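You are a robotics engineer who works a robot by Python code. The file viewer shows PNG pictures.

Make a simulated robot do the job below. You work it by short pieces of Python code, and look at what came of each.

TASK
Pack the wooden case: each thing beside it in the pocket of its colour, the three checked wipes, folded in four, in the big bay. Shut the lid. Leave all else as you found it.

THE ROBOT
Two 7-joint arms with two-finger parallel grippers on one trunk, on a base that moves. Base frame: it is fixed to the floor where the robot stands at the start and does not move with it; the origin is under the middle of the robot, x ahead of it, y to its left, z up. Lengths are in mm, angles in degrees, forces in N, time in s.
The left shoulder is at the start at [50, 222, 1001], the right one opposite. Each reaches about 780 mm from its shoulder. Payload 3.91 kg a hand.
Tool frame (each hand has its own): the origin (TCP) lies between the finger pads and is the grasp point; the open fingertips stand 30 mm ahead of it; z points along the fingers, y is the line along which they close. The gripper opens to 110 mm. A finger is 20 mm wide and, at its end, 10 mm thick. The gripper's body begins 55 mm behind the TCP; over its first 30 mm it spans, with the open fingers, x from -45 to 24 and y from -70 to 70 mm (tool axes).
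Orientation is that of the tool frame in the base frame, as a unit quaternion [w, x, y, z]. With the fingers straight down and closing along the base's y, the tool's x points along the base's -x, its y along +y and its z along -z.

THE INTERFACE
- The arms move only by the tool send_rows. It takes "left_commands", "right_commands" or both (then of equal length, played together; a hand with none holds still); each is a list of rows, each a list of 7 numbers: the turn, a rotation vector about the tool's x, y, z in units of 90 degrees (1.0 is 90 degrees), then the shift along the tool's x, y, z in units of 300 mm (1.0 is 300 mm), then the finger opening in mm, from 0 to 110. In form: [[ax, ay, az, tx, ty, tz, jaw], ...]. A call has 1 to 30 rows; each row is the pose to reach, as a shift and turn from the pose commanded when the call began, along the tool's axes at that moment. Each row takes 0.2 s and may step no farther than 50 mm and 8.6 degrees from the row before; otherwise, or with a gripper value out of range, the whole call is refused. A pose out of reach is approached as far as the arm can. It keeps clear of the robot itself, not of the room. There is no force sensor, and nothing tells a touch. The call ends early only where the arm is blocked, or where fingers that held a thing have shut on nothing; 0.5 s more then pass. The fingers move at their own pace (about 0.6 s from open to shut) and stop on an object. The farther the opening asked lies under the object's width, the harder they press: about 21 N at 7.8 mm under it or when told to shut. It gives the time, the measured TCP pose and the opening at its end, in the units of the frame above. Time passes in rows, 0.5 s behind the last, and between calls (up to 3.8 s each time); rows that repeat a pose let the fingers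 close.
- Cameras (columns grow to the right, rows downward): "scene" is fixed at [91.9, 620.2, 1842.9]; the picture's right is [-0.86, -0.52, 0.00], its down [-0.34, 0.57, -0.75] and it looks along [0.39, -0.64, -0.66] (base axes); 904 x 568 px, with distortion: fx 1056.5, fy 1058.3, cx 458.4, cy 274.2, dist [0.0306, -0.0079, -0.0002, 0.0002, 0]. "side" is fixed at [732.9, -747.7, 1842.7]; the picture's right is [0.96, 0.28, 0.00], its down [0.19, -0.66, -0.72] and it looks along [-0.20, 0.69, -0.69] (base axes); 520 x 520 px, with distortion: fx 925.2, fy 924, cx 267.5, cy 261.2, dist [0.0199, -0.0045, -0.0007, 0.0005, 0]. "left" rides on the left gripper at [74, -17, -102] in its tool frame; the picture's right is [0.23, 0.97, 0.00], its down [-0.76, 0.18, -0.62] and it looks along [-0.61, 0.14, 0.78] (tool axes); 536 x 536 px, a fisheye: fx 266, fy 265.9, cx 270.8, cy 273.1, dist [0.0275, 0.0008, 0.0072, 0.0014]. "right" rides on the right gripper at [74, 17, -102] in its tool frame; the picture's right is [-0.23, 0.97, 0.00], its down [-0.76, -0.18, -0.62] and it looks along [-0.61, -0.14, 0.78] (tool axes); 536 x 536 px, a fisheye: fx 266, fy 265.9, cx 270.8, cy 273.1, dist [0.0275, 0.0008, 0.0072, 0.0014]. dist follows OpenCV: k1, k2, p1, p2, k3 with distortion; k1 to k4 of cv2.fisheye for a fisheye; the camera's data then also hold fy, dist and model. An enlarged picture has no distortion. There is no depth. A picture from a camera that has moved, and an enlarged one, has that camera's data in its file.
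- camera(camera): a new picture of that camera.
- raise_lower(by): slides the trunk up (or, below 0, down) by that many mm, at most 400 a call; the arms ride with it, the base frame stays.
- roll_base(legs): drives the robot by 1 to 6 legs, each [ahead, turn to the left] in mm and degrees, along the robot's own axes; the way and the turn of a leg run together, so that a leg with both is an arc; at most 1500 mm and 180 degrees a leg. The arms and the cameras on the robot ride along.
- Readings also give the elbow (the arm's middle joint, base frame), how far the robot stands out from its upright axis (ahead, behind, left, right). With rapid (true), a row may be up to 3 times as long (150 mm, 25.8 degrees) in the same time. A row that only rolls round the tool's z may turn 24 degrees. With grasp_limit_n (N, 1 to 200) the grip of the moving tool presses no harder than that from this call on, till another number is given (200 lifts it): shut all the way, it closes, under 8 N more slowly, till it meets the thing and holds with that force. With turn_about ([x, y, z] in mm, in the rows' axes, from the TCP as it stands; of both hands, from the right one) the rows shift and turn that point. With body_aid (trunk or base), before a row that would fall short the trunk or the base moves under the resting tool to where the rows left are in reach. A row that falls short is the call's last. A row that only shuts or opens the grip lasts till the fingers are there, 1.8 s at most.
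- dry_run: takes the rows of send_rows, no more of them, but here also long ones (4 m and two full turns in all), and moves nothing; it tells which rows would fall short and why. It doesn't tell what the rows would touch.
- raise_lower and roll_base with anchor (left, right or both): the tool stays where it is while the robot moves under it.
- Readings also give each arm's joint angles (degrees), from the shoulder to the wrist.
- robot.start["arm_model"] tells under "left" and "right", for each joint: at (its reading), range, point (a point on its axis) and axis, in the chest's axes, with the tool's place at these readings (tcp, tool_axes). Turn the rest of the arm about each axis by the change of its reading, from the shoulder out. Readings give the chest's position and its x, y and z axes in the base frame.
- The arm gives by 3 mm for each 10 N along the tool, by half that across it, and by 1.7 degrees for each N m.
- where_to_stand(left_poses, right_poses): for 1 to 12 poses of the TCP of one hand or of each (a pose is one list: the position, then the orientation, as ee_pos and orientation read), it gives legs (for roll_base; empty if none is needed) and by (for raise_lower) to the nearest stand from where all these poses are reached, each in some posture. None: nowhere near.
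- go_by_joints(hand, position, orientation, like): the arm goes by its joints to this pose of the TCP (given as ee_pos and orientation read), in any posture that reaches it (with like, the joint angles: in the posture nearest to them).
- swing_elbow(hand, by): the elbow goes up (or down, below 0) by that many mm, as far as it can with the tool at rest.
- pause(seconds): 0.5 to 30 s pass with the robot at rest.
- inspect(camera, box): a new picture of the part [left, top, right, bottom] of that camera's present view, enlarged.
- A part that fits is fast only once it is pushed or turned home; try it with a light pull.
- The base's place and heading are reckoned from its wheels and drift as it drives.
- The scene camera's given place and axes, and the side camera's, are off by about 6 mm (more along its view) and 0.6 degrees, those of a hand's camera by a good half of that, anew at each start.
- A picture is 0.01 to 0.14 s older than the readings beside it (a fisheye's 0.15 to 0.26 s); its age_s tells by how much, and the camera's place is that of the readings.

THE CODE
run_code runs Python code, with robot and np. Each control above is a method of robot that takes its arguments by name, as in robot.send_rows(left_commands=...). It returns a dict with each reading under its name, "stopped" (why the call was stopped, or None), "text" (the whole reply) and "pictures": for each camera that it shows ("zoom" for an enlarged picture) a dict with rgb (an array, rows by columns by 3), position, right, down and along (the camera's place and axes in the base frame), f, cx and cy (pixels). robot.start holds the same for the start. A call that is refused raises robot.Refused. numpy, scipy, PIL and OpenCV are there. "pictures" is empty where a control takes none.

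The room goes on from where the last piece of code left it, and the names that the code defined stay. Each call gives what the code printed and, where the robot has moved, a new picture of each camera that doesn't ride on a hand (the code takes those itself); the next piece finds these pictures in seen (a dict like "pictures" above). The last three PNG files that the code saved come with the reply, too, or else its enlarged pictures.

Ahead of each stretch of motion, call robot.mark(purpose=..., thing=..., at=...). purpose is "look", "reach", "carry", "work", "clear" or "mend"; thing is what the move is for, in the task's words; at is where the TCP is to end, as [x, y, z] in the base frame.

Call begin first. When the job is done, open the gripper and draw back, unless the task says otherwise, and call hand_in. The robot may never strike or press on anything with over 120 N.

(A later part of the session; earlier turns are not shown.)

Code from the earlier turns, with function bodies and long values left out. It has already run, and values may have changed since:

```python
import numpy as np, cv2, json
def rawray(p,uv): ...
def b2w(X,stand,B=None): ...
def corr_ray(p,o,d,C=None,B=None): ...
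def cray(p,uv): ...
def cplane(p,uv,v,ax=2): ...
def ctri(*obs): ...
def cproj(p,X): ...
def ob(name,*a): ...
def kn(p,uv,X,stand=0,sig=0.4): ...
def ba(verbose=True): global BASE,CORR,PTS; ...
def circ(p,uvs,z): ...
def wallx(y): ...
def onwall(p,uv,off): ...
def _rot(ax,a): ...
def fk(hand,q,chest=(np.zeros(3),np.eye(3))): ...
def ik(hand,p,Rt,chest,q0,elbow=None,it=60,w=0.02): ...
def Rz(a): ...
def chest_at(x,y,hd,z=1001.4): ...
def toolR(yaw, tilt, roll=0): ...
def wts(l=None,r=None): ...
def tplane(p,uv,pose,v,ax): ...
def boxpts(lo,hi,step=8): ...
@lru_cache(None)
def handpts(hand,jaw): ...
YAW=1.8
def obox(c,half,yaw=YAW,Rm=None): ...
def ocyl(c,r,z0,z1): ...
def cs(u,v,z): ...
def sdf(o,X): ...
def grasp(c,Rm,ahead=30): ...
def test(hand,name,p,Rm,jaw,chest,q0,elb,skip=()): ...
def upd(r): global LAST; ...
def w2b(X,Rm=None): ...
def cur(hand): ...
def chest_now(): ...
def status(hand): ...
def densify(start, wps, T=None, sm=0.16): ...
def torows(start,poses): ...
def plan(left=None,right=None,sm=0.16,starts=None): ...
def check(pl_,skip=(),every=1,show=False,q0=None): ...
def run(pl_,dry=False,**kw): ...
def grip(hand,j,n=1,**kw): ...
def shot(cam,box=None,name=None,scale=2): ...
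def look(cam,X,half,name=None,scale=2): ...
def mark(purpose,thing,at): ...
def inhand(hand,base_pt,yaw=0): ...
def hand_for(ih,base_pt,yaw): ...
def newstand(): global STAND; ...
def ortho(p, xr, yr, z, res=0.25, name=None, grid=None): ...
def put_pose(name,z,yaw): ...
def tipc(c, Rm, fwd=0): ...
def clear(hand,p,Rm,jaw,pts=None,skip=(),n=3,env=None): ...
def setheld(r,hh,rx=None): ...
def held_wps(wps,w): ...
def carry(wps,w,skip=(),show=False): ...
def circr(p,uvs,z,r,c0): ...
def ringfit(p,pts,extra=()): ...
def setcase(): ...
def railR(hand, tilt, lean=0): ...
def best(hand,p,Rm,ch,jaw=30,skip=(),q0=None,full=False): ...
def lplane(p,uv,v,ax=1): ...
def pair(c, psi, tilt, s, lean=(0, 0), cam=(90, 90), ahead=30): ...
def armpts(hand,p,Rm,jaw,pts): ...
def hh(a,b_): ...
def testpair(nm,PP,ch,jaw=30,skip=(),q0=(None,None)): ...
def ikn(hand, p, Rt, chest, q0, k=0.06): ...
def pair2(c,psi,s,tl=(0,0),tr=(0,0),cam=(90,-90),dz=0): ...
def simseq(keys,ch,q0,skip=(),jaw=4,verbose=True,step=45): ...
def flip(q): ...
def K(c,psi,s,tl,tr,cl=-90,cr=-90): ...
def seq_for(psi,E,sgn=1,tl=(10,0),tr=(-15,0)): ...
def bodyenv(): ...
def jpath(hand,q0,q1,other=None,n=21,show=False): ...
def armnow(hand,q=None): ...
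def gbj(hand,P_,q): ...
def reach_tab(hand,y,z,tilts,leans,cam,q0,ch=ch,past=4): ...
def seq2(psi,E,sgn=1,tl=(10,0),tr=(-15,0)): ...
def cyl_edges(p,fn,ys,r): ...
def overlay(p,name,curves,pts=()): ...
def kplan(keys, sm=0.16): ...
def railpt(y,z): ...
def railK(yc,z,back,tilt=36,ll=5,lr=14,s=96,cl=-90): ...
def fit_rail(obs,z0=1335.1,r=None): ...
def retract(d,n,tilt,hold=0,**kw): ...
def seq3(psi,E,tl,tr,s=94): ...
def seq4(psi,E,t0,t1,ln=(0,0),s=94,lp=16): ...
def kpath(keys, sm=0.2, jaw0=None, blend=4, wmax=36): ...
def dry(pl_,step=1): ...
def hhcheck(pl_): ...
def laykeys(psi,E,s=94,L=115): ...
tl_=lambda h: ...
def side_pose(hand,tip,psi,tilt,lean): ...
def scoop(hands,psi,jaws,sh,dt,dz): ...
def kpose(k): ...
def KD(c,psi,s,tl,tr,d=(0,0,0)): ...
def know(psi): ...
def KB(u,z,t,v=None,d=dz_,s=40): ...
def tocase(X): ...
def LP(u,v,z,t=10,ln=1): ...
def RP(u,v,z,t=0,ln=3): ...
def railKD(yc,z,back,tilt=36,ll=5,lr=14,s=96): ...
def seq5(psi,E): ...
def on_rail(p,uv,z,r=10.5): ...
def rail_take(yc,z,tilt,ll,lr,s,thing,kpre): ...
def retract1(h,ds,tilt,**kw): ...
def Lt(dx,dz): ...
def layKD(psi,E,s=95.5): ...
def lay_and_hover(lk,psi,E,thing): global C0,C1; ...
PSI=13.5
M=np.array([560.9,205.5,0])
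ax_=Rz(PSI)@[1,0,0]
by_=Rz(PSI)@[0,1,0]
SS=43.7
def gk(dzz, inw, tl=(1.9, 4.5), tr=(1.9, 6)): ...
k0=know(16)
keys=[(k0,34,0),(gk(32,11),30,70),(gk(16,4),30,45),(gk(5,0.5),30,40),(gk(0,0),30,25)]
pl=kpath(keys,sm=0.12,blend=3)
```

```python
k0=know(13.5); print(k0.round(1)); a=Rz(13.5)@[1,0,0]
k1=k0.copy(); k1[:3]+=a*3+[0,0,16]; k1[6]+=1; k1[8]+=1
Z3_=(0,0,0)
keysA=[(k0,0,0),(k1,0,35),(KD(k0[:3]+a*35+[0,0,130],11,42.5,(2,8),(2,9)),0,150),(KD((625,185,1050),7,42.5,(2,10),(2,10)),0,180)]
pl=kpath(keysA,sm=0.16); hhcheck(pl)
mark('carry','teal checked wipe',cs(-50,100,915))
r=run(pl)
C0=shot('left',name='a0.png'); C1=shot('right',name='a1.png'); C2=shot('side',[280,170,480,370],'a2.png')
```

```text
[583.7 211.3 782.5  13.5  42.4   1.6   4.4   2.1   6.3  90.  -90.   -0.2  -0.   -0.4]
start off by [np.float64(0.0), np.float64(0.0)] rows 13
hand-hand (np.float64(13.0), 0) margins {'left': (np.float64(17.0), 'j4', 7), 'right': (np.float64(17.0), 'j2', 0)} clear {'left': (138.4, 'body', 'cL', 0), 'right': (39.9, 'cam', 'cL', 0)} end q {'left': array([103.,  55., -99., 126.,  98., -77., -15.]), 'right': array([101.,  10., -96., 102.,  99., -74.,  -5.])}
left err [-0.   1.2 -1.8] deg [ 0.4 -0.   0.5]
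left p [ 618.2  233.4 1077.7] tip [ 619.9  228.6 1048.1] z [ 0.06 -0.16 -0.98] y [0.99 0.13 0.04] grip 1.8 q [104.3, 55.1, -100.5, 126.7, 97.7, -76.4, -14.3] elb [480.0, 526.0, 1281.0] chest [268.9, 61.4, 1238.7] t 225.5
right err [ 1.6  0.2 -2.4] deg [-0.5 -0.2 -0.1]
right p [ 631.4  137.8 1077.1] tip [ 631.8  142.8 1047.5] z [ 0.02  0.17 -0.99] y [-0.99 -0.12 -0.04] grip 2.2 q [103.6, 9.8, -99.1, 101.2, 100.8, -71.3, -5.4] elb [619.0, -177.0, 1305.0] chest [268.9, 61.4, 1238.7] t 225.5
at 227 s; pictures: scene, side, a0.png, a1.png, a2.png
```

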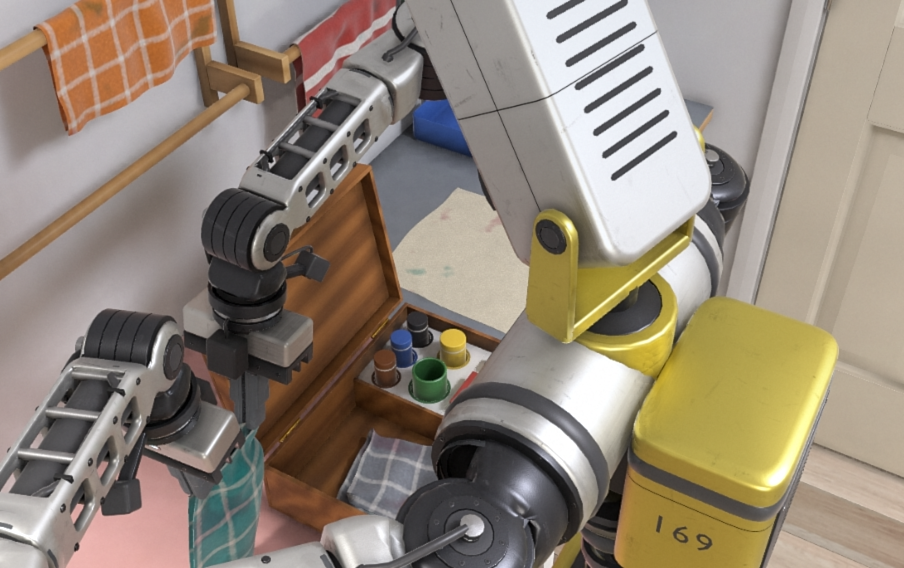

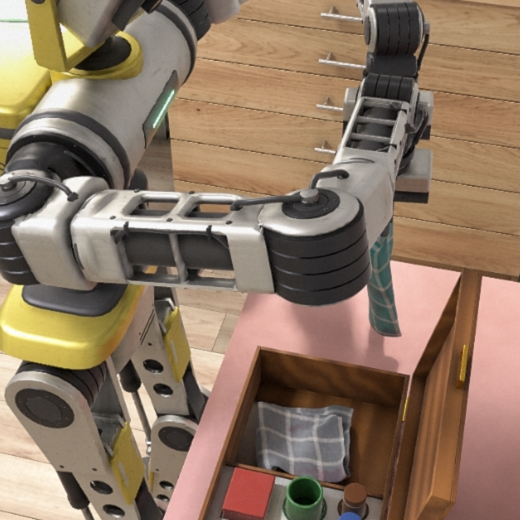

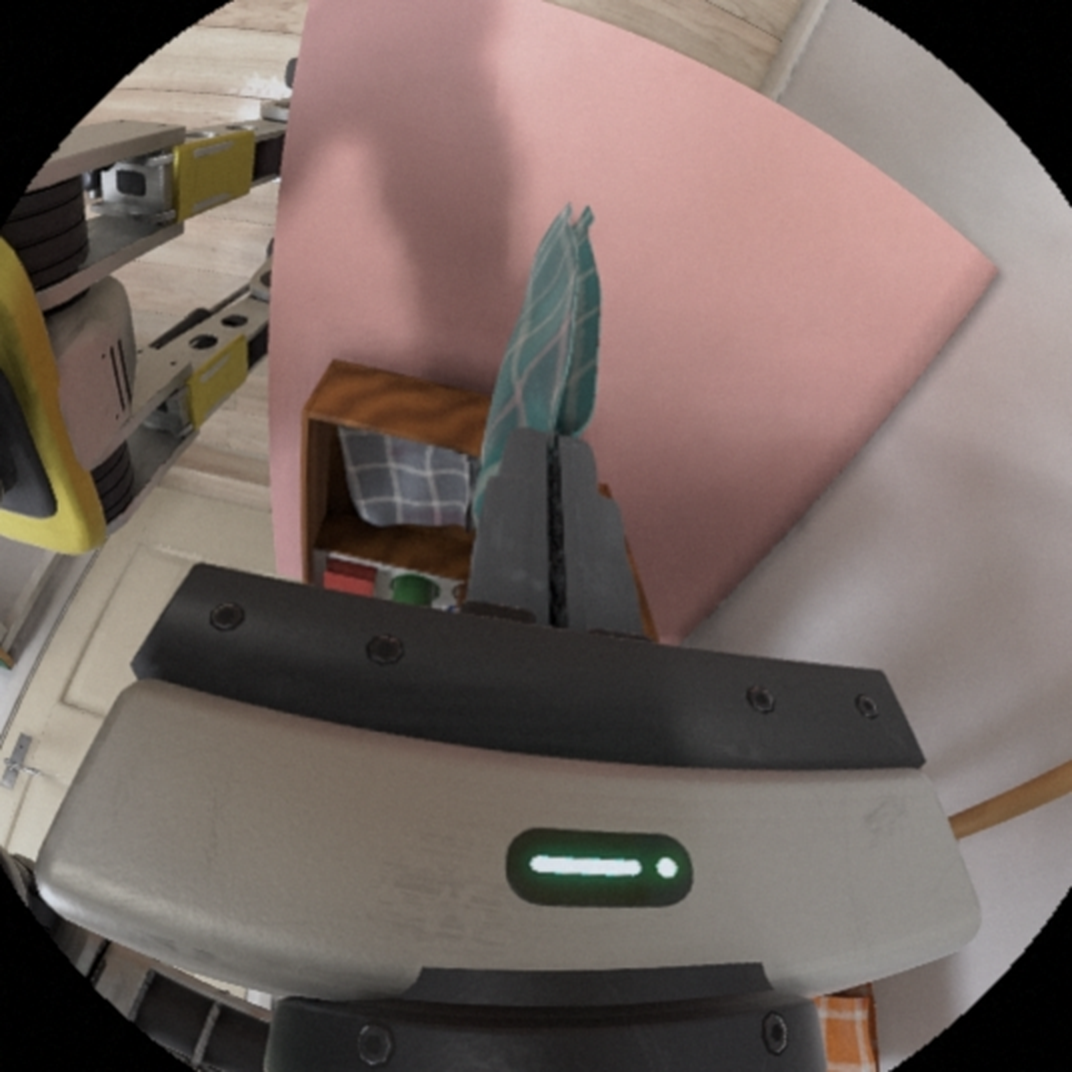

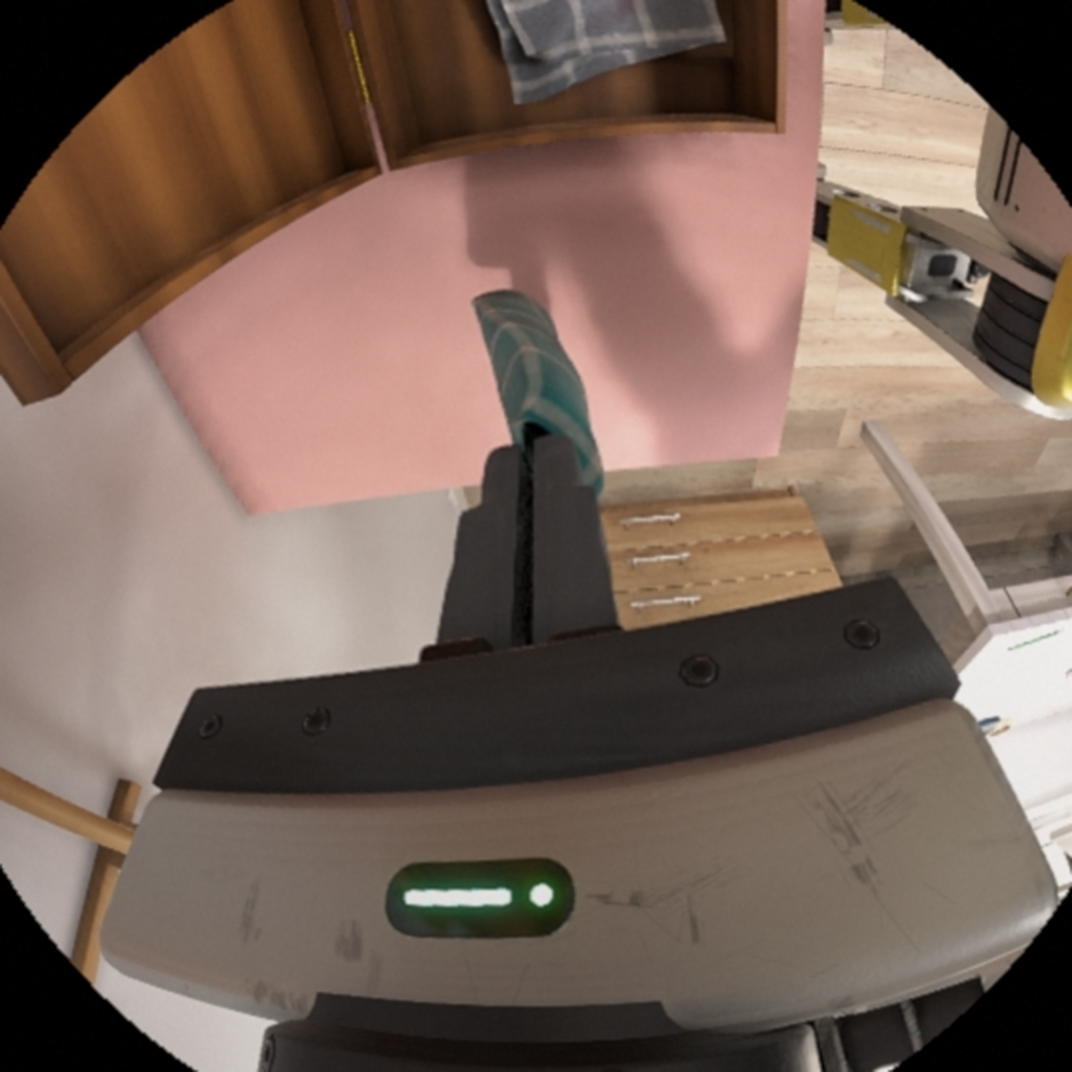

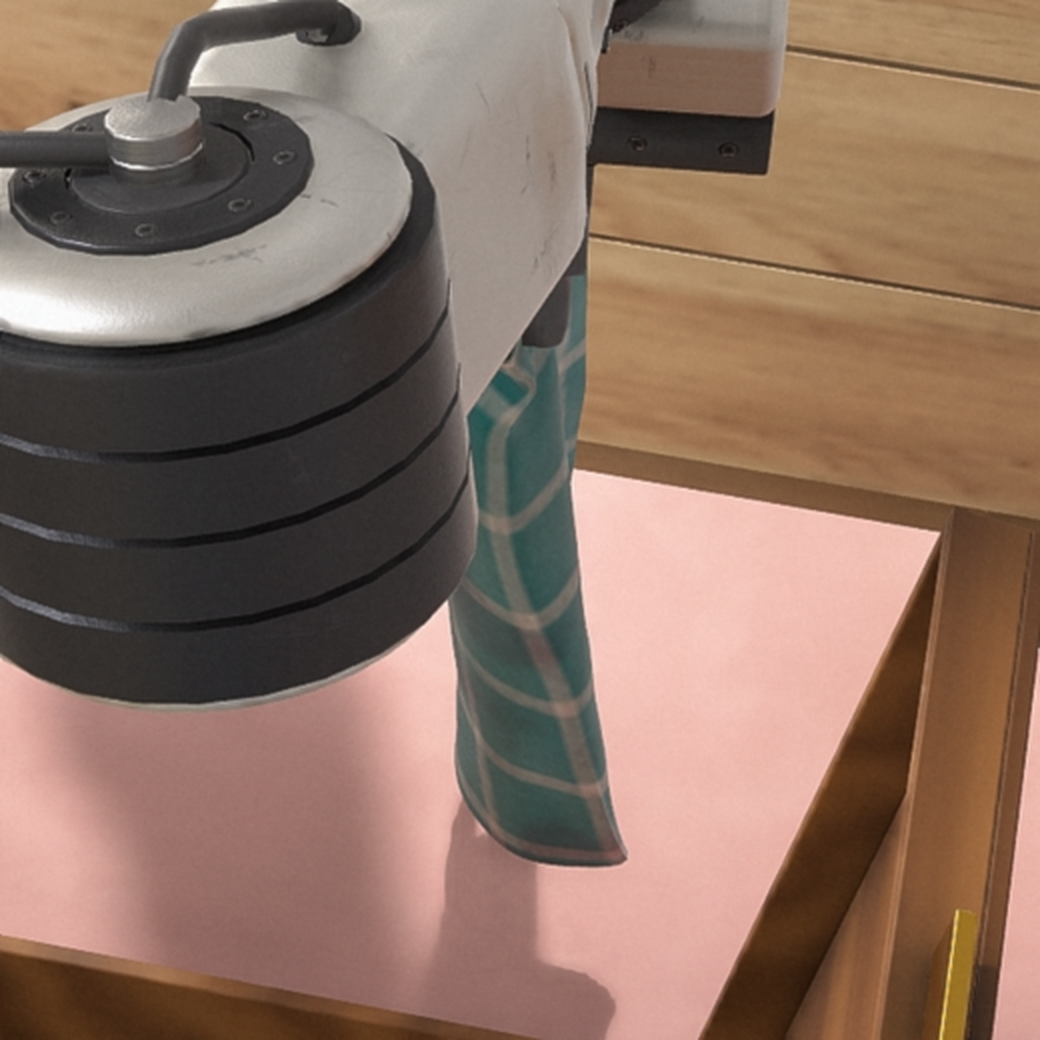

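```python
S2=shot('scene',[150,410,310,568],'a0.png',scale=1); D2=look('left',tl_('left')-[0,0,20],60,'a1.png'); D3=look('right',tl_('right')-[0,0,20],60,'a2.png')
print(ctri((C1,(473,301)),(C2,(626,857))))
for uv in [(570,203),(588,205)]: print([cplane(C0,uv,z).round(0) for z in (820,835)])
```

```text
(array([677.6, 177.2, 823. ]), [0.8, 0.8])
[array([626., 257., 820.]), array([624., 260., 835.])]
[array([637., 260., 820.]), array([634., 263., 835.])]
at 227 s; pictures: a0.png, a1.png, a2.png
```

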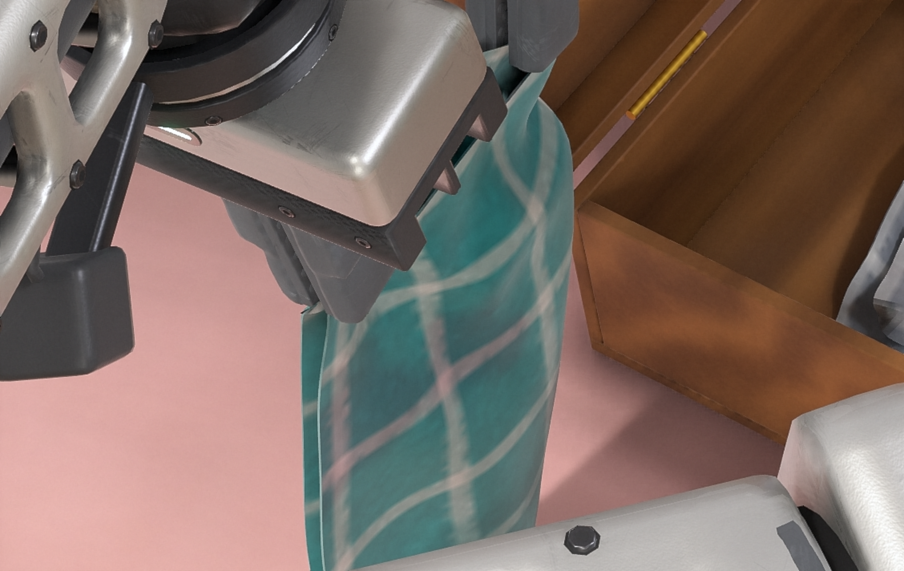

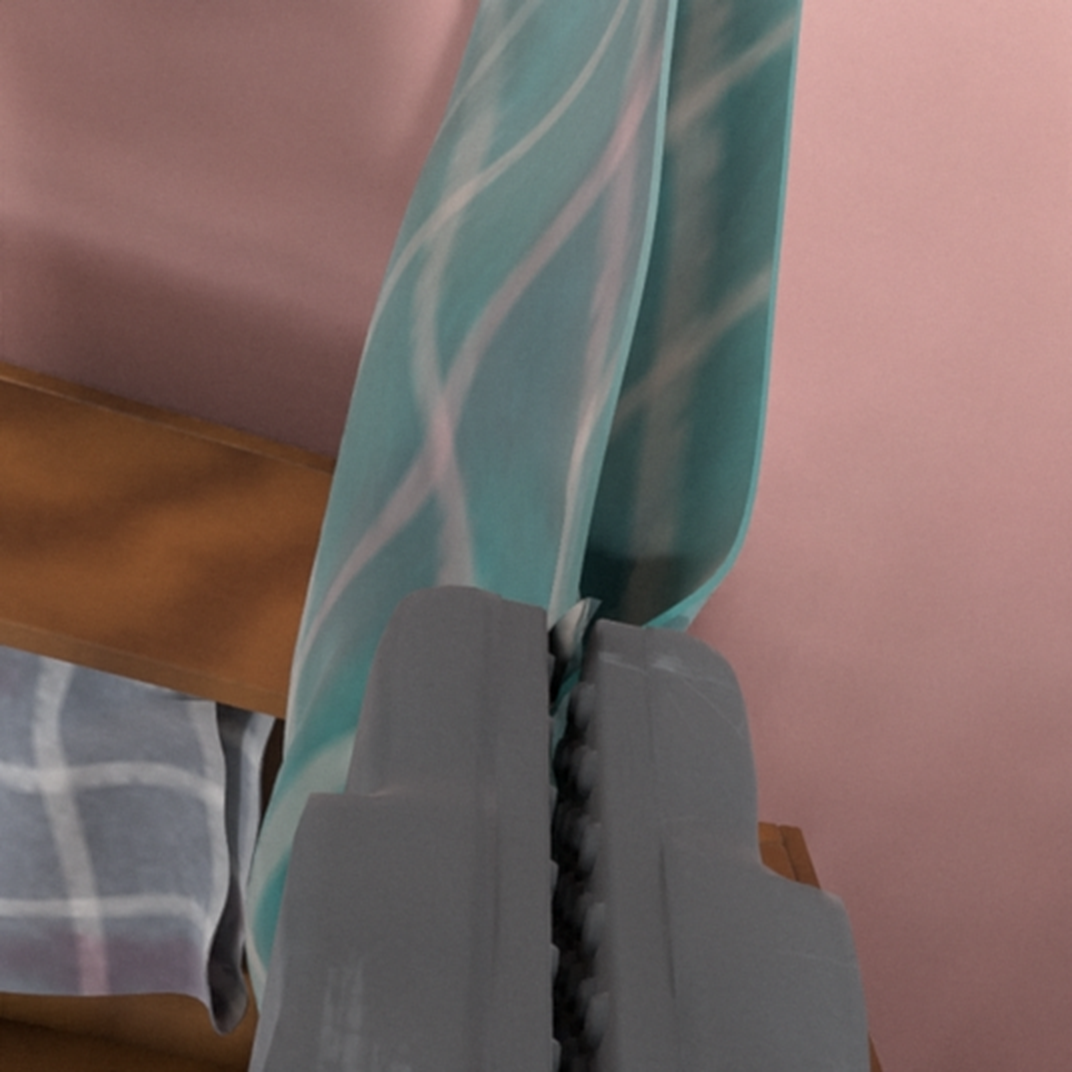

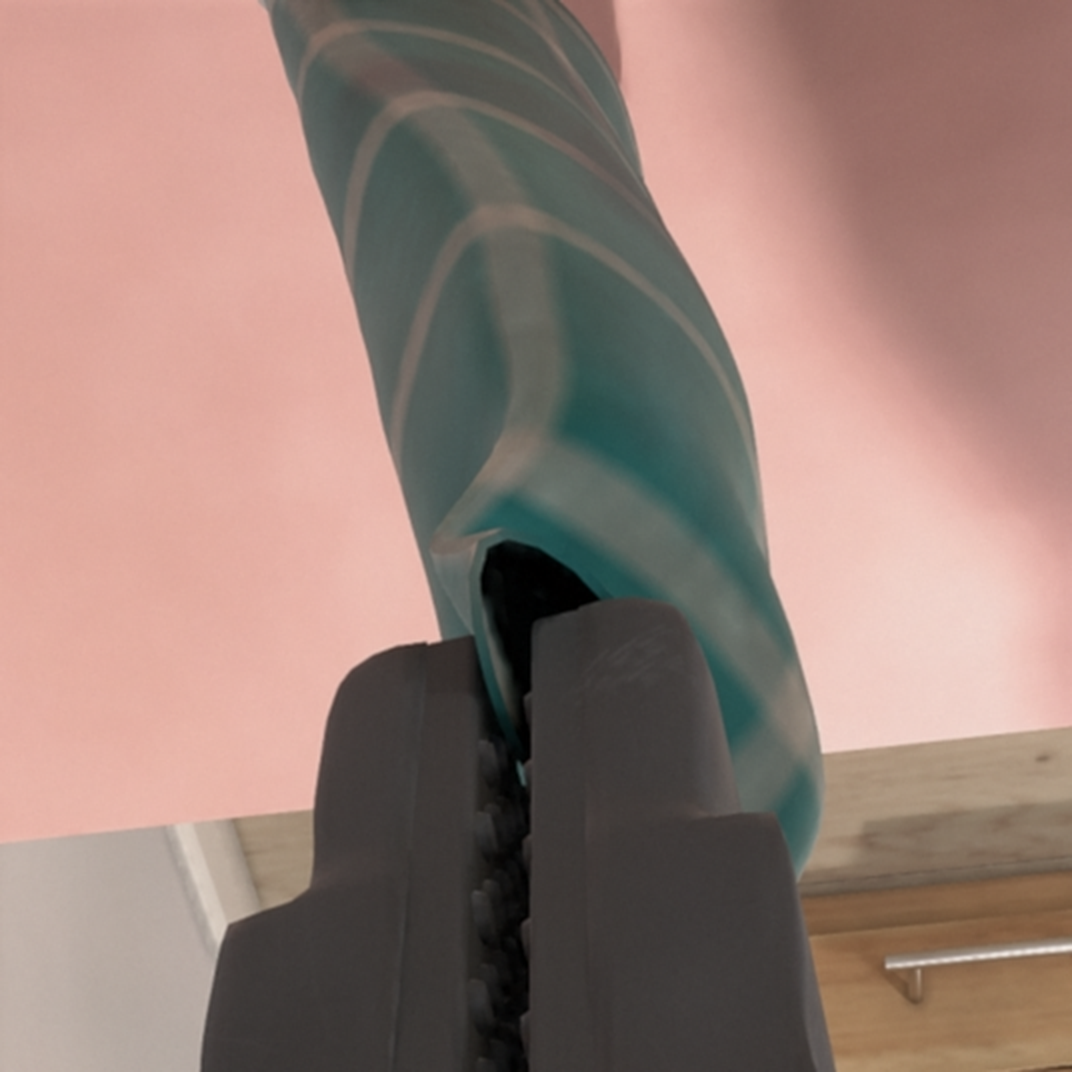

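```python
k0=know(7.); dz_=np.array([0,0,-3.5]); VB=58; LN=10.5
def KB(u,z,t,v=None,d=None,s=42.5): return KD(cs(u,VB if v is None else v,z),YAW,s,(t,LN),(t,LN),dz_ if d is None else d)
keysB=[(k0,0,0),(KD((626,150,1104),5,42.5,(1,LN),(1,LN),dz_),0,130),(KB(25,1106,0,VB+12),0,130),(KB(32,1068,0),0,100),(KB(46,1016,1),0,90),(KB(24,995,5),0,70),(KB(-28,933,5),0,90),(KB(-52,894,1),0,80)]
pl=kpath(keysB,sm=0.16); hhcheck(pl); dry(pl)
mark('carry','teal checked wipe',kpose(keysB[-1][0])[0][0])
r=run(pl)
C0=look('left',cs(10,66,800),130,'a0.png'); C1=look('right',cs(10,66,800),130,'a1.png'); C2=shot('side',[220,320,420,520],'a2.png')
```

```text
start off by [np.float64(0.0), np.float64(0.0)] rows 26
hand-hand (np.float64(28.0), 0) margins {'left': (np.float64(18.0), 'j4', 0), 'right': (np.float64(7.0), 'j4', 21)} clear {'left': (51.8, 'fing', 'cF', 25), 'right': (56.6, 'fing', 'cF', 25)} end q {'left': array([  89.,    6., -116.,  114.,   72.,  -58.,   23.]), 'right': array([  84.,   54., -116.,  136.,   65.,  -61.,   -3.])}
every row is in reach
left err [-0.9 -0.2  1. ] deg [-0.3 -0.5 -0.1]
left p [545.3  19.7 921. ] tip [546.2  14.1 891.5] z [ 0.03 -0.19 -0.98] y [1.   0.03 0.03] grip 1.8 q [88.6, 6.4, -115.6, 114.6, 71.2, -57.9, 23.5] elb [606.0, 314.0, 1223.0] chest [268.9, 61.3, 1238.4] t 232.7
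right err [-0.2  0.4 -0.6] deg [0.1 0.  0.2]
right p [549.  -75.6 926.4] tip [549.3 -70.  896.9] z [ 0.01  0.18 -0.98] y [-1.   -0.04 -0.02] grip 2.2 q [83.5, 53.9, -114.8, 135.6, 64.6, -61.8, -3.5] elb [527.0, -380.0, 1208.0] chest [268.9, 61.3, 1238.4] t 232.7
at 233 s; pictures: scene, side, a0.png, a1.png, a2.png
```

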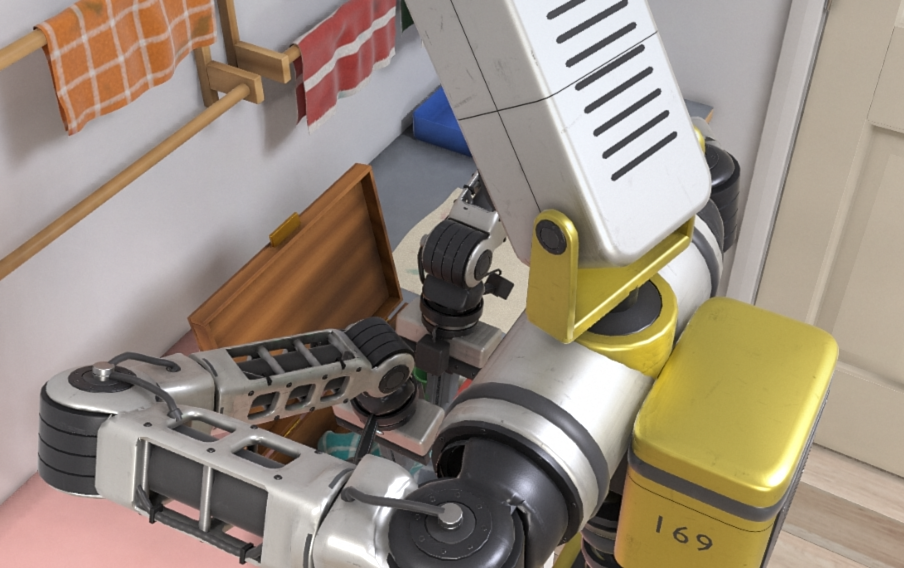

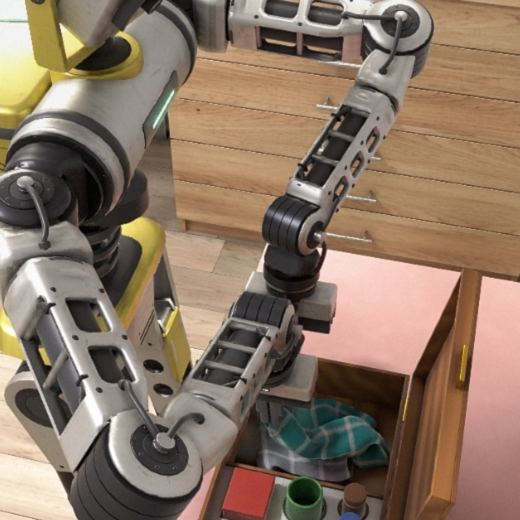

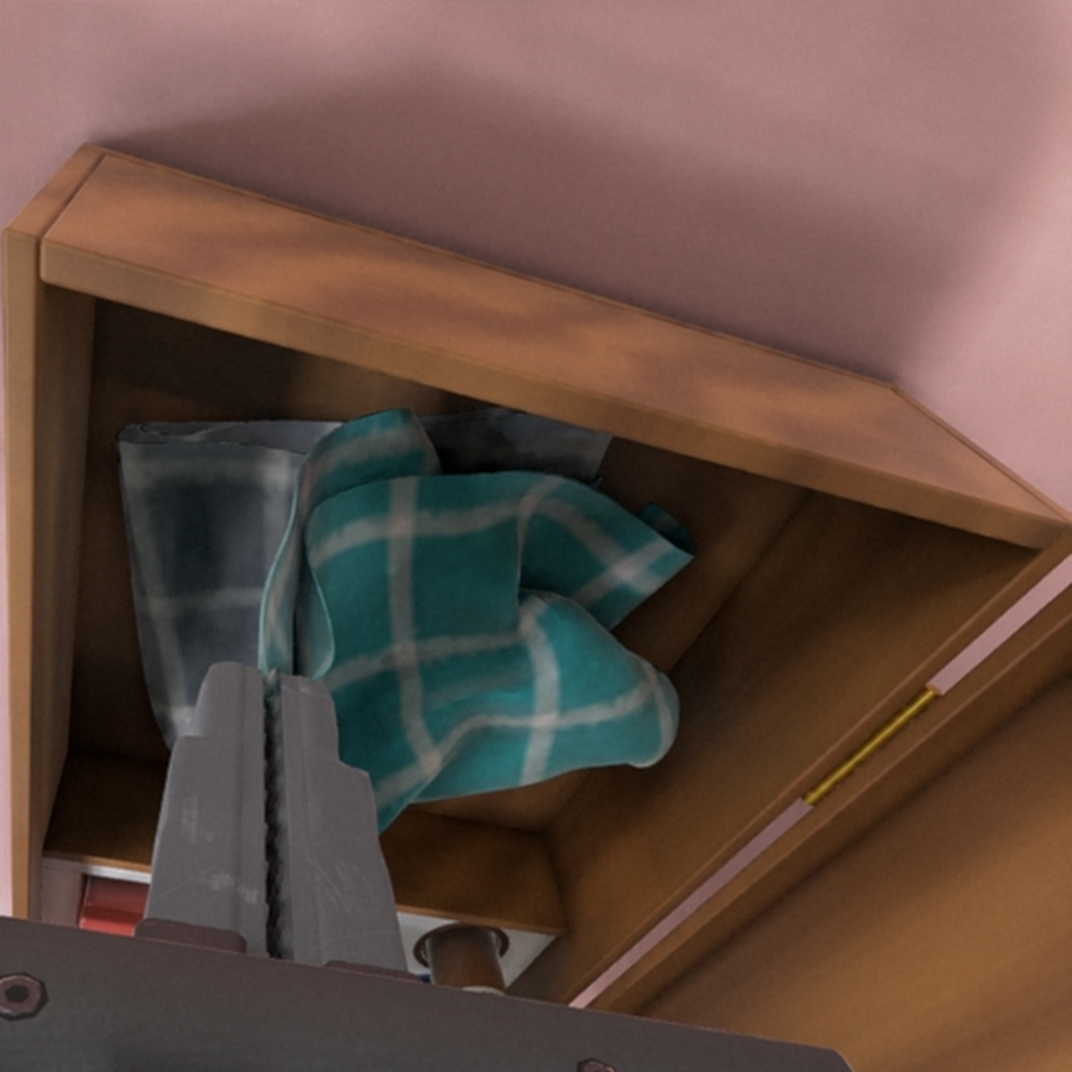

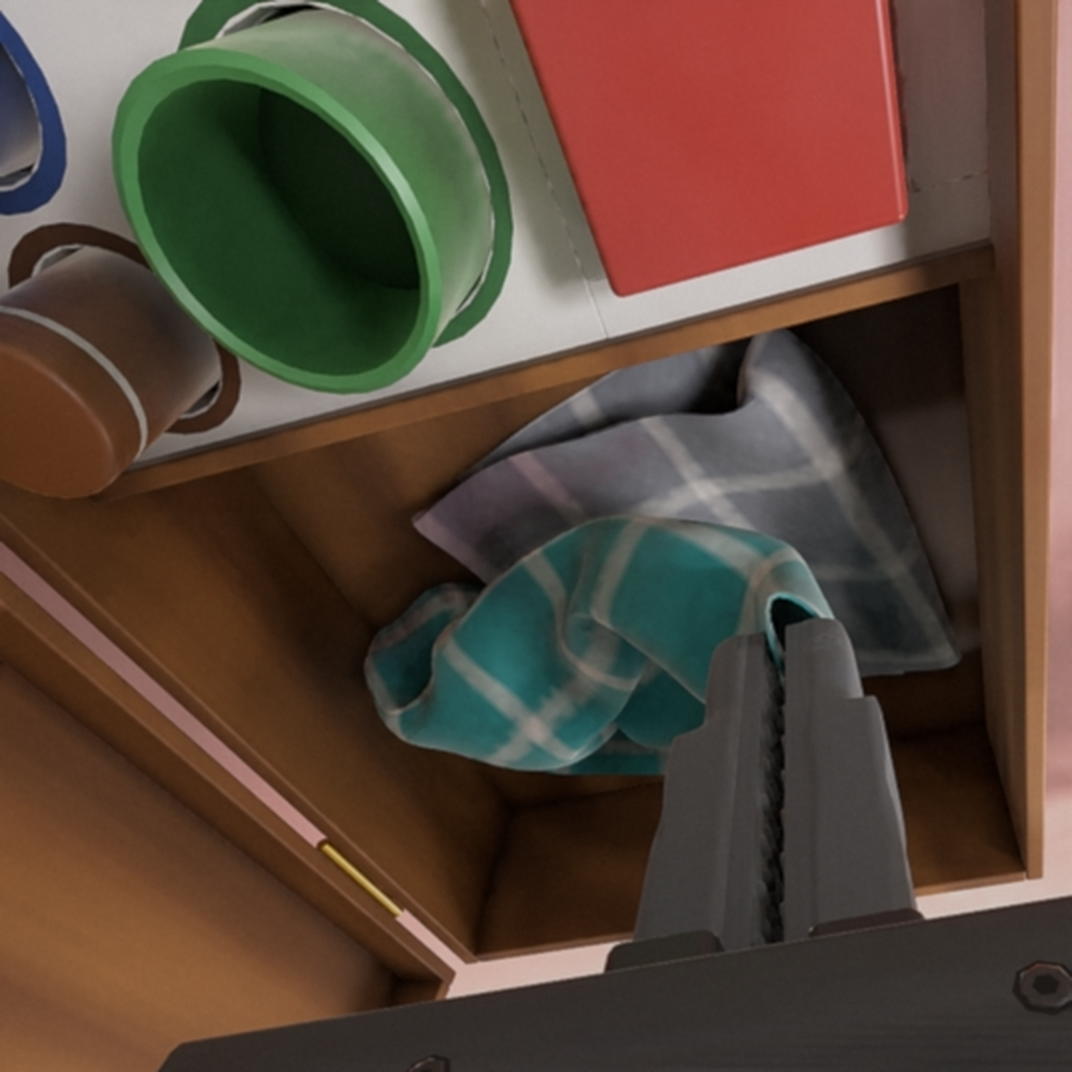

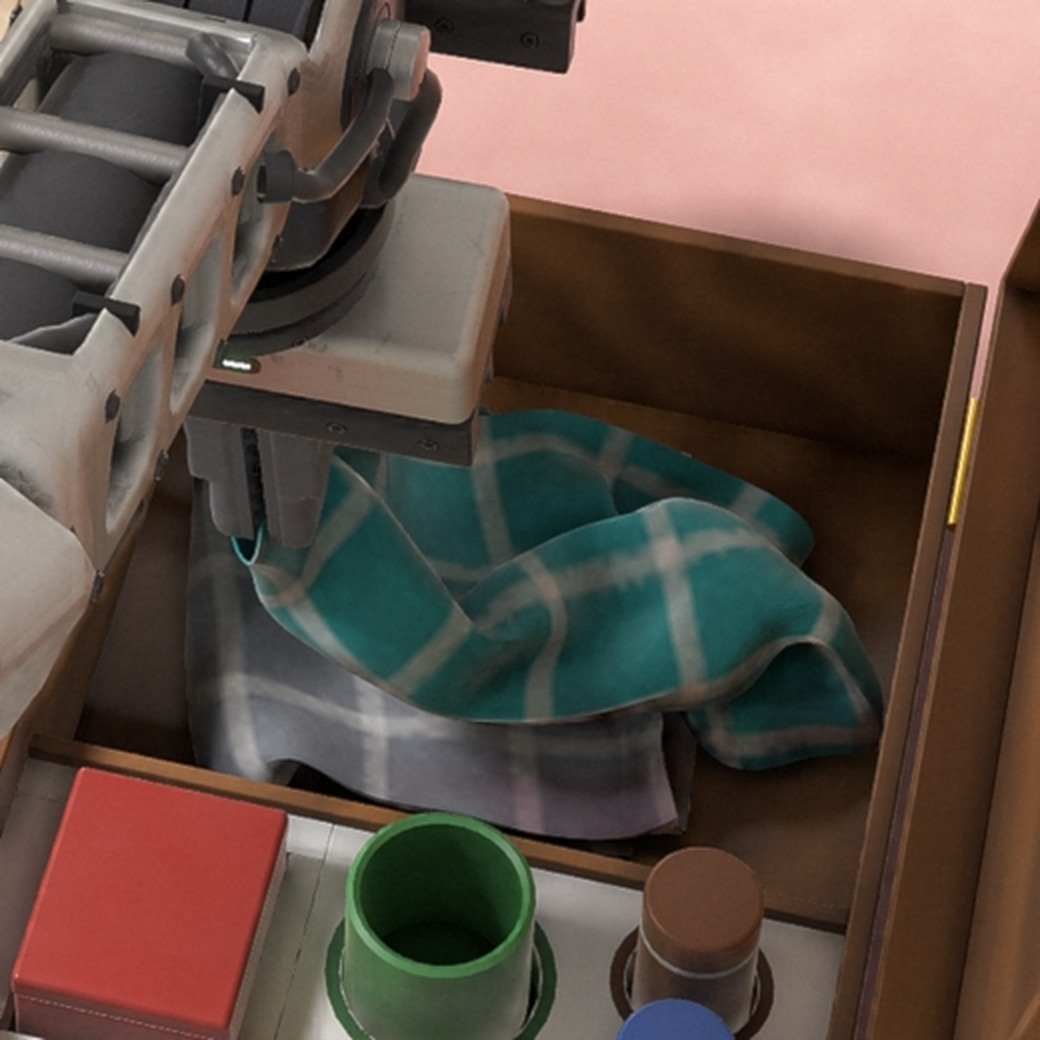

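```python
k0=know(YAW); PS=9
def KT(x,z,t,yc=None,d=None,ps=None,s=42.5): return KD((x,(205+(x-560)*np.tan(np.radians(PS))) if yc is None else yc,z),PS if ps is None else ps,s,(t,LN-1),(t,LN+1),dz_ if d is None else d)
keysE=[(k0,0,0),(KB(-15,955,3),0,110),(KB(38,1015,2),0,110),(KB(36,1060,0),0,110),(KB(32,1112,0,VB+14),0,130),(KD((655,160,1112),6,42.5,(2,LN),(2,LN),dz_),0,170),(KT(708,1060,6),0,160),(KT(706,1014,10),0,90),(KT(665,990,12),0,90),(KT(600,925,12),0,110),(KT(542,868,6,d=dz_*0.5),0,100)]
pl=kpath(keysE,sm=0.16); SK=('table',); hhcheck(pl); dry(pl)
```

```text
start off by [np.float64(0.0), np.float64(0.0)] rows 36
hand-hand (np.float64(30.0), 0) margins {'left': (np.float64(7.0), 'j4', 30), 'right': (np.float64(8.0), 'j4', 0)} clear {'left': (60.9, 'fing', 'cF', 0), 'right': (54.6, 'cam', 'lidT', 22)} end q {'left': array([  78.,   60., -119.,  137.,   48.,  -60.,    5.]), 'right': array([  85.,    1., -117.,  108.,   66.,  -57.,   19.])}
every row is in reach
at 233 s; pictures: scene, side
```

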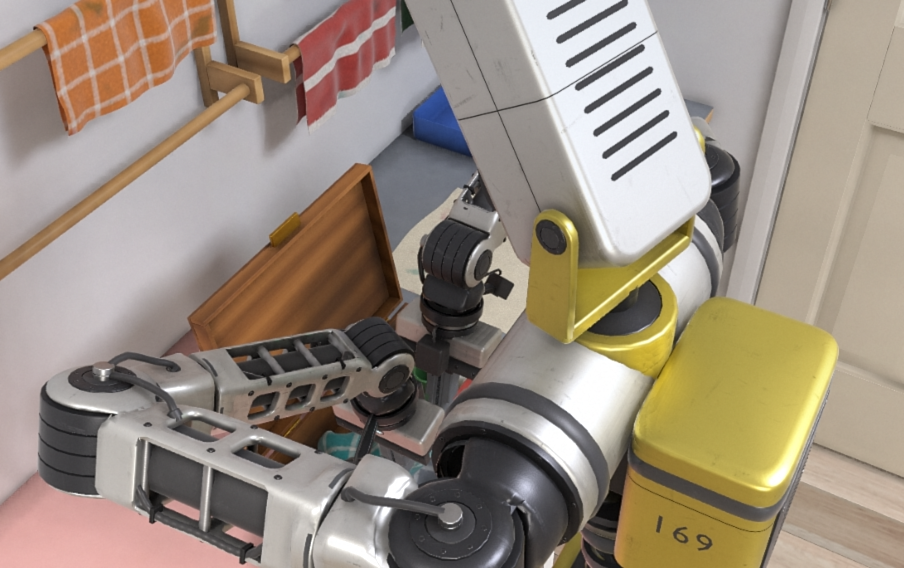

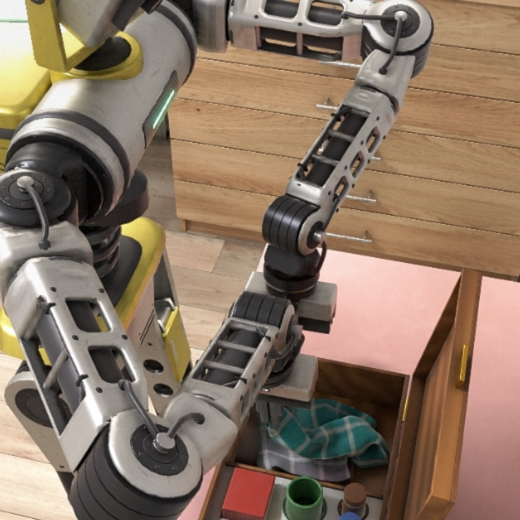

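```python
pl=kpath(keysE[:7],sm=0.16)
mark('mend','teal checked wipe',kpose(keysE[-1][0])[0][0])
r=run(pl)
C0=shot('left',name='a0.png'); C1=shot('right',name='a1.png'); C2=shot('side',[240,220,520,500],'a2.png')
```

```text
start off by [np.float64(0.0), np.float64(0.0)] rows 22
left err [ 2.5 -0.4 -1. ] deg [-0.1  0.3 -0. ]
left p [ 700.   274.4 1084.9] tip [ 703.7  269.9 1055.5] z [ 0.12 -0.15 -0.98] y [0.98 0.16 0.1 ] grip 1.8 q [103.2, 54.2, -100.2, 110.2, 96.9, -76.7, -28.3] elb [485.0, 524.0, 1279.0] chest [269.0, 61.4, 1239.5] t 237.6
right err [ 0.3 -0.1 -0.4] deg [-0.1 -0.  -0.2]
right p [ 712.9  180.  1092.3] tip [ 715.   186.3 1063.1] z [ 0.07  0.21 -0.97] y [-0.98 -0.15 -0.1 ] grip 2.2 q [101.6, 1.5, -97.7, 78.3, 101.4, -72.5, -21.6] elb [620.0, -133.0, 1297.0] chest [269.0, 61.4, 1239.5] t 237.6
at 238 s; pictures: scene, side, a0.png, a1.png, a2.png
```

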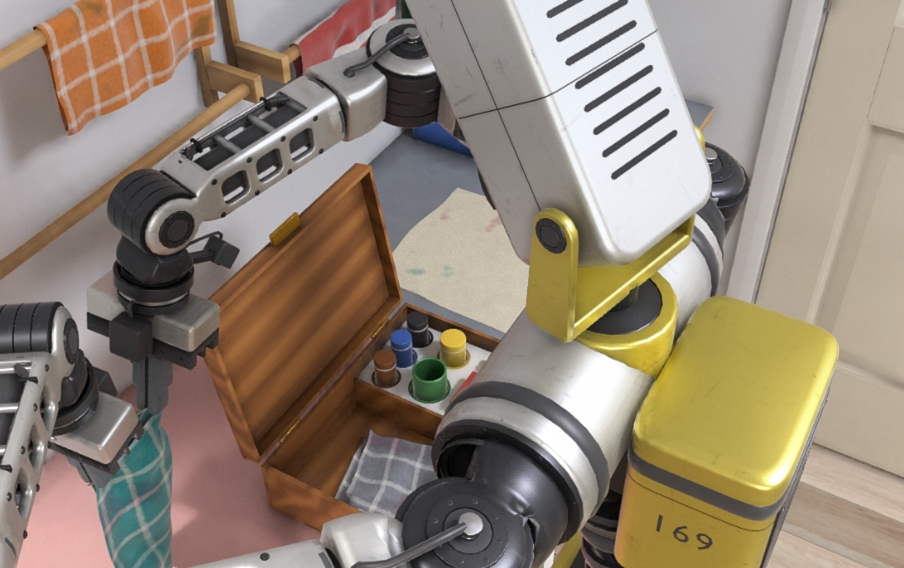

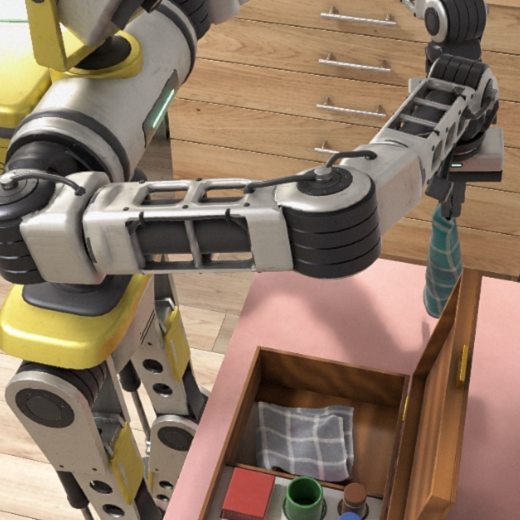

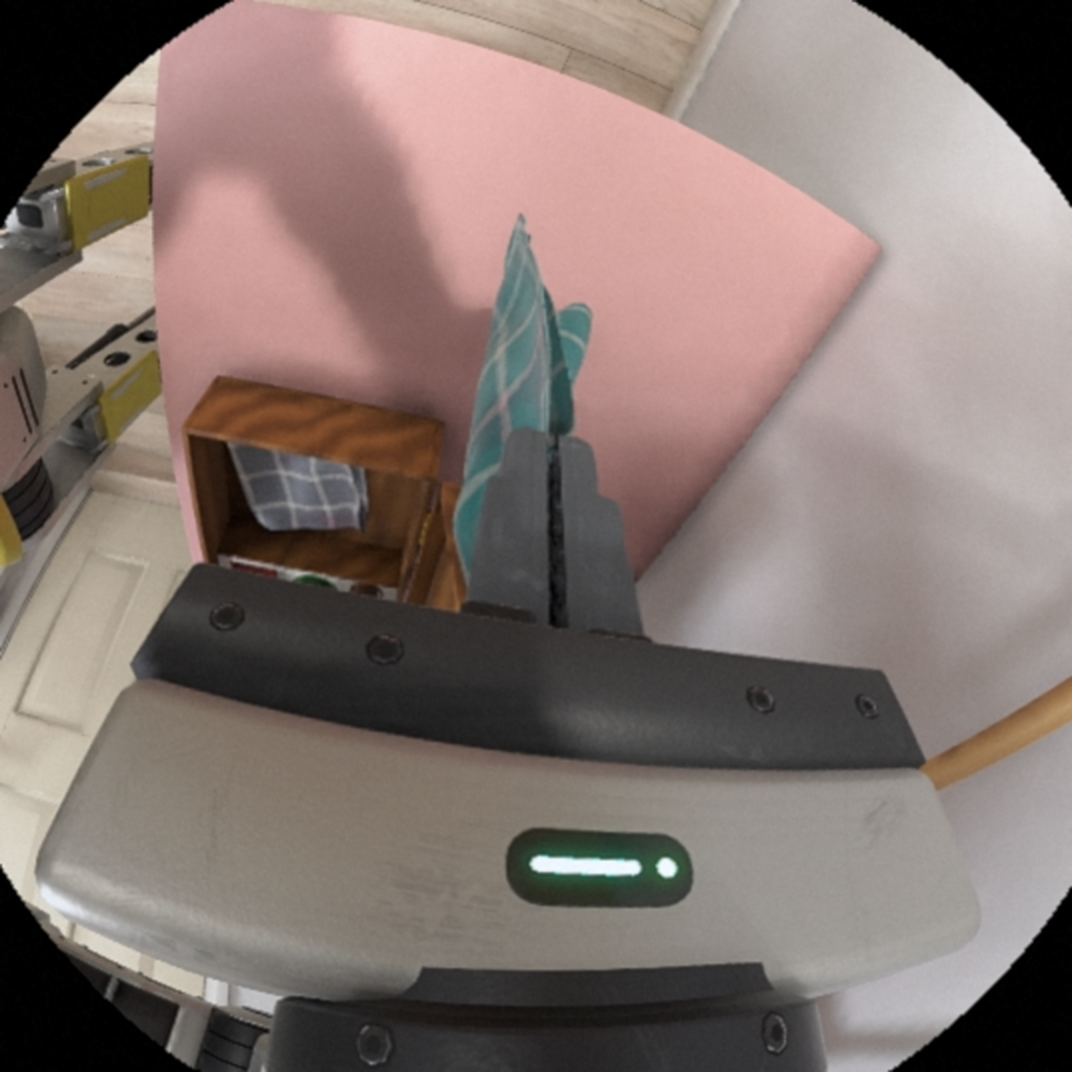

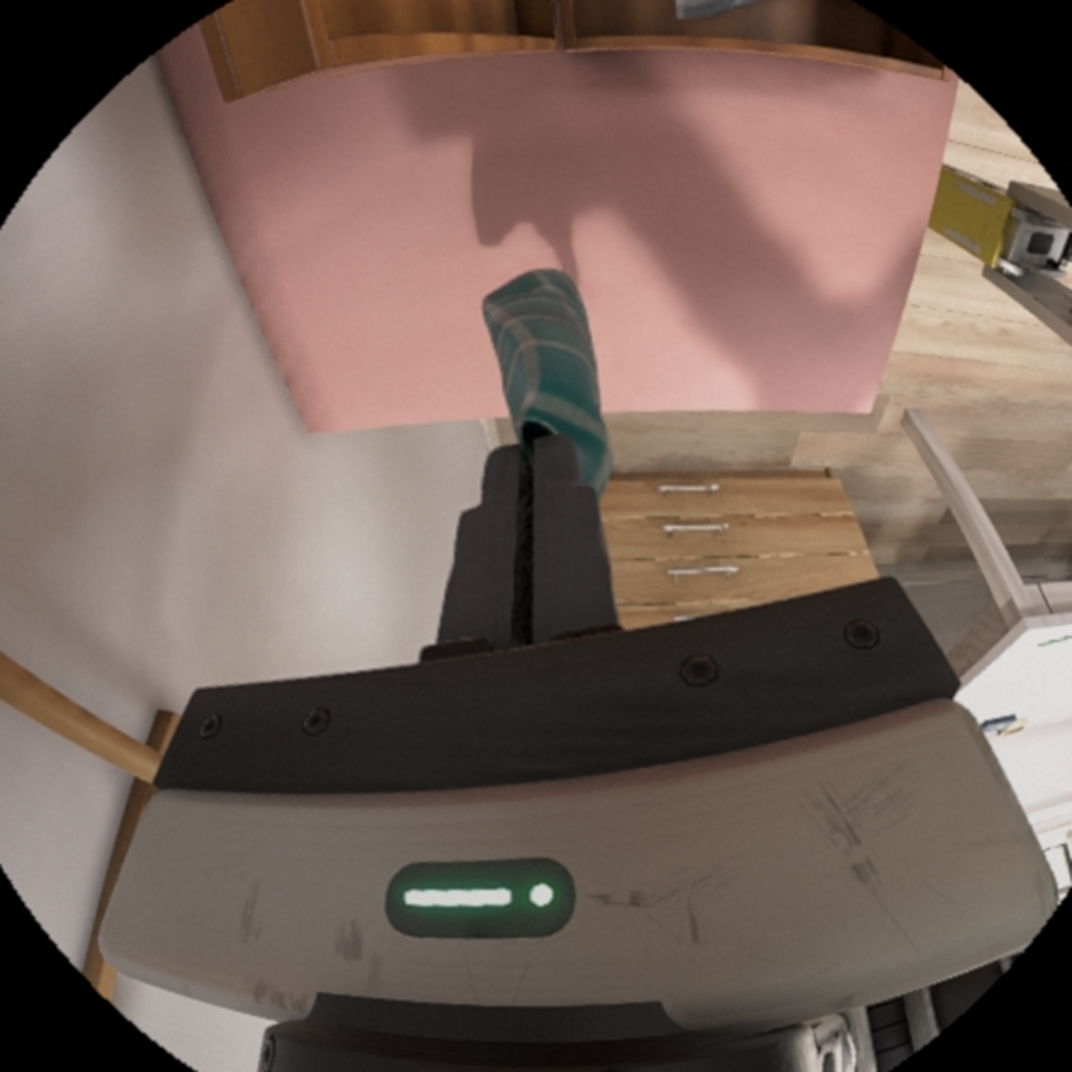

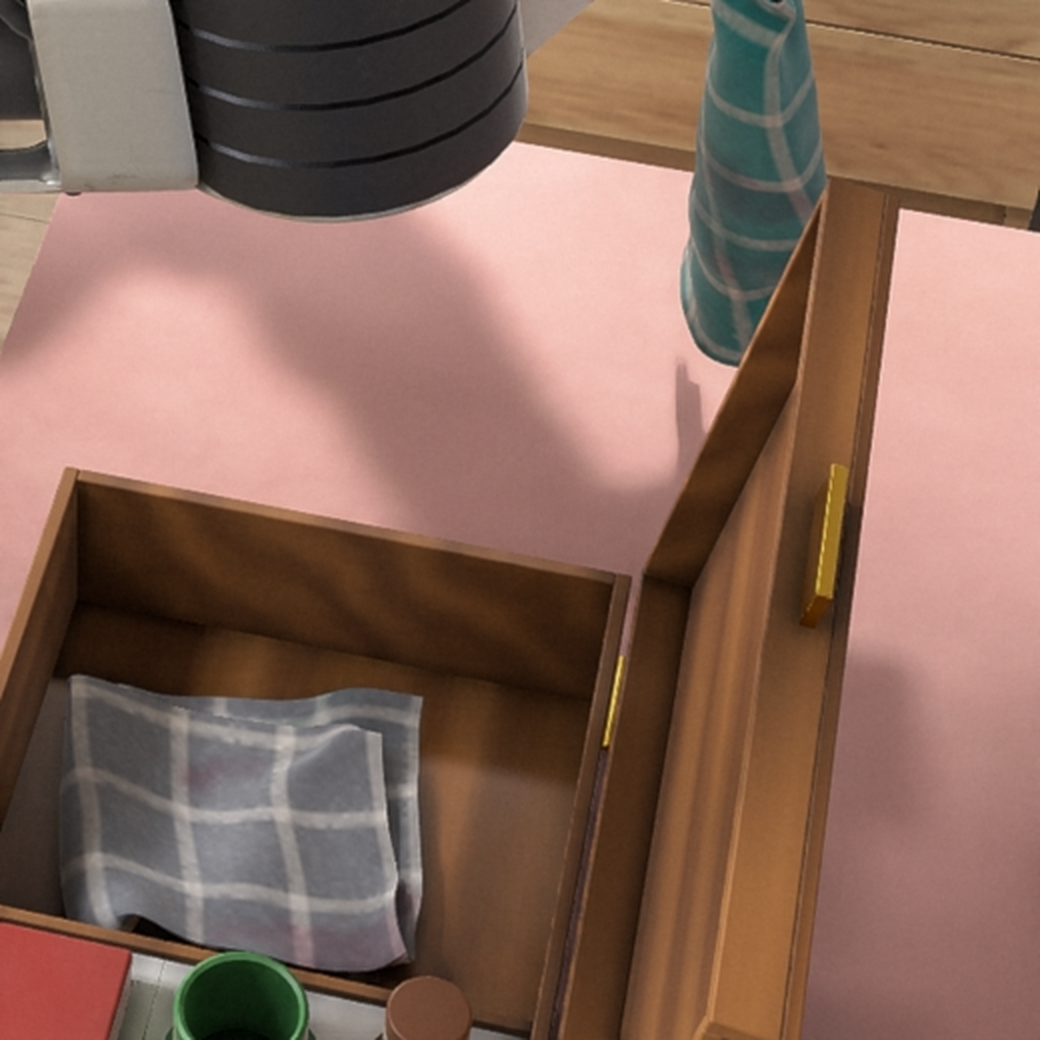

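```python
for h in ('left','right'): status(h)
k0=know(9.)
keysF=[(k0,0,0),(KT(722,1018,10,yc=246,s=43.5),0,80),(KT(680,994,12,yc=234,s=43.5),0,80),(KT(610,928,12,yc=212,s=43.5),0,100),(KT(545,862,6,yc=194,d=dz_*0.5,s=43.5),0,90)]
pl=kpath(keysF,sm=0.16); hhcheck(pl)
mark('mend','teal checked wipe',kpose(keysF[-1][0])[0][0])
r=run(pl)
C0=shot('left',name='a0.png'); C1=shot('right',name='a1.png'); C2=shot('side',[260,220,480,440],'a2.png')
```

```text
left p [ 700.   274.4 1084.9] tip [ 703.7  269.9 1055.5] z [ 0.12 -0.15 -0.98] y [0.98 0.16 0.1 ] grip 1.8 q [103.2, 54.2, -100.2, 110.2, 96.9, -76.7, -28.3] elb [485.0, 524.0, 1279.0] chest [269.0, 61.4, 1239.5] t 237.6
right p [ 712.9  180.  1092.3] tip [ 715.   186.3 1063.1] z [ 0.07  0.21 -0.97] y [-0.98 -0.15 -0.1 ] grip 2.2 q [101.6, 1.5, -97.7, 78.3, 101.4, -72.5, -21.6] elb [620.0, -133.0, 1297.0] chest [269.0, 61.4, 1239.5] t 237.6
start off by [np.float64(0.0), np.float64(0.0)] rows 19
hand-hand (np.float64(31.0), 0) margins {'left': (np.float64(8.0), 'j4', 13), 'right': (np.float64(22.0), 'j2', 2)} clear {'left': (133.7, 'body', 'brk2', 2), 'right': (47.7, 'cam', 'lidT', 4)} end q {'left': array([  76.,   57., -118.,  136.,   47.,  -61.,    6.]), 'right': array([  84.,    2., -118.,  109.,   64.,  -57.,   19.])}
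left err [-1.2  0.7  0.1] deg [ 0.3  0.  -0.1]
left p [533.1 242.1 889.8] tip [536.9 237.8 860.3] z [ 0.13 -0.14 -0.98] y [0.98 0.15 0.1 ] grip 1.8 q [75.6, 57.6, -117.4, 136.0, 46.9, -61.3, 6.3] elb [465.0, 535.0, 1186.0] chest [269.0, 61.4, 1238.4] t 242.5
right err [-0.4 -0.3  0.4] deg [ 0.2 -0.1  0.1]
right p [549.3 144.3 893.4] tip [551.5 150.8 864.2] z [ 0.07  0.22 -0.97] y [-0.98 -0.16 -0.11] grip 2.2 q [86.6, 1.3, -119.5, 109.2, 65.1, -54.2, 20.1] elb [625.0, -135.0, 1211.0] chest [269.0, 61.4, 1238.4] t 242.5
at 243 s; pictures: scene, side, a0.png, a1.png, a2.png
```

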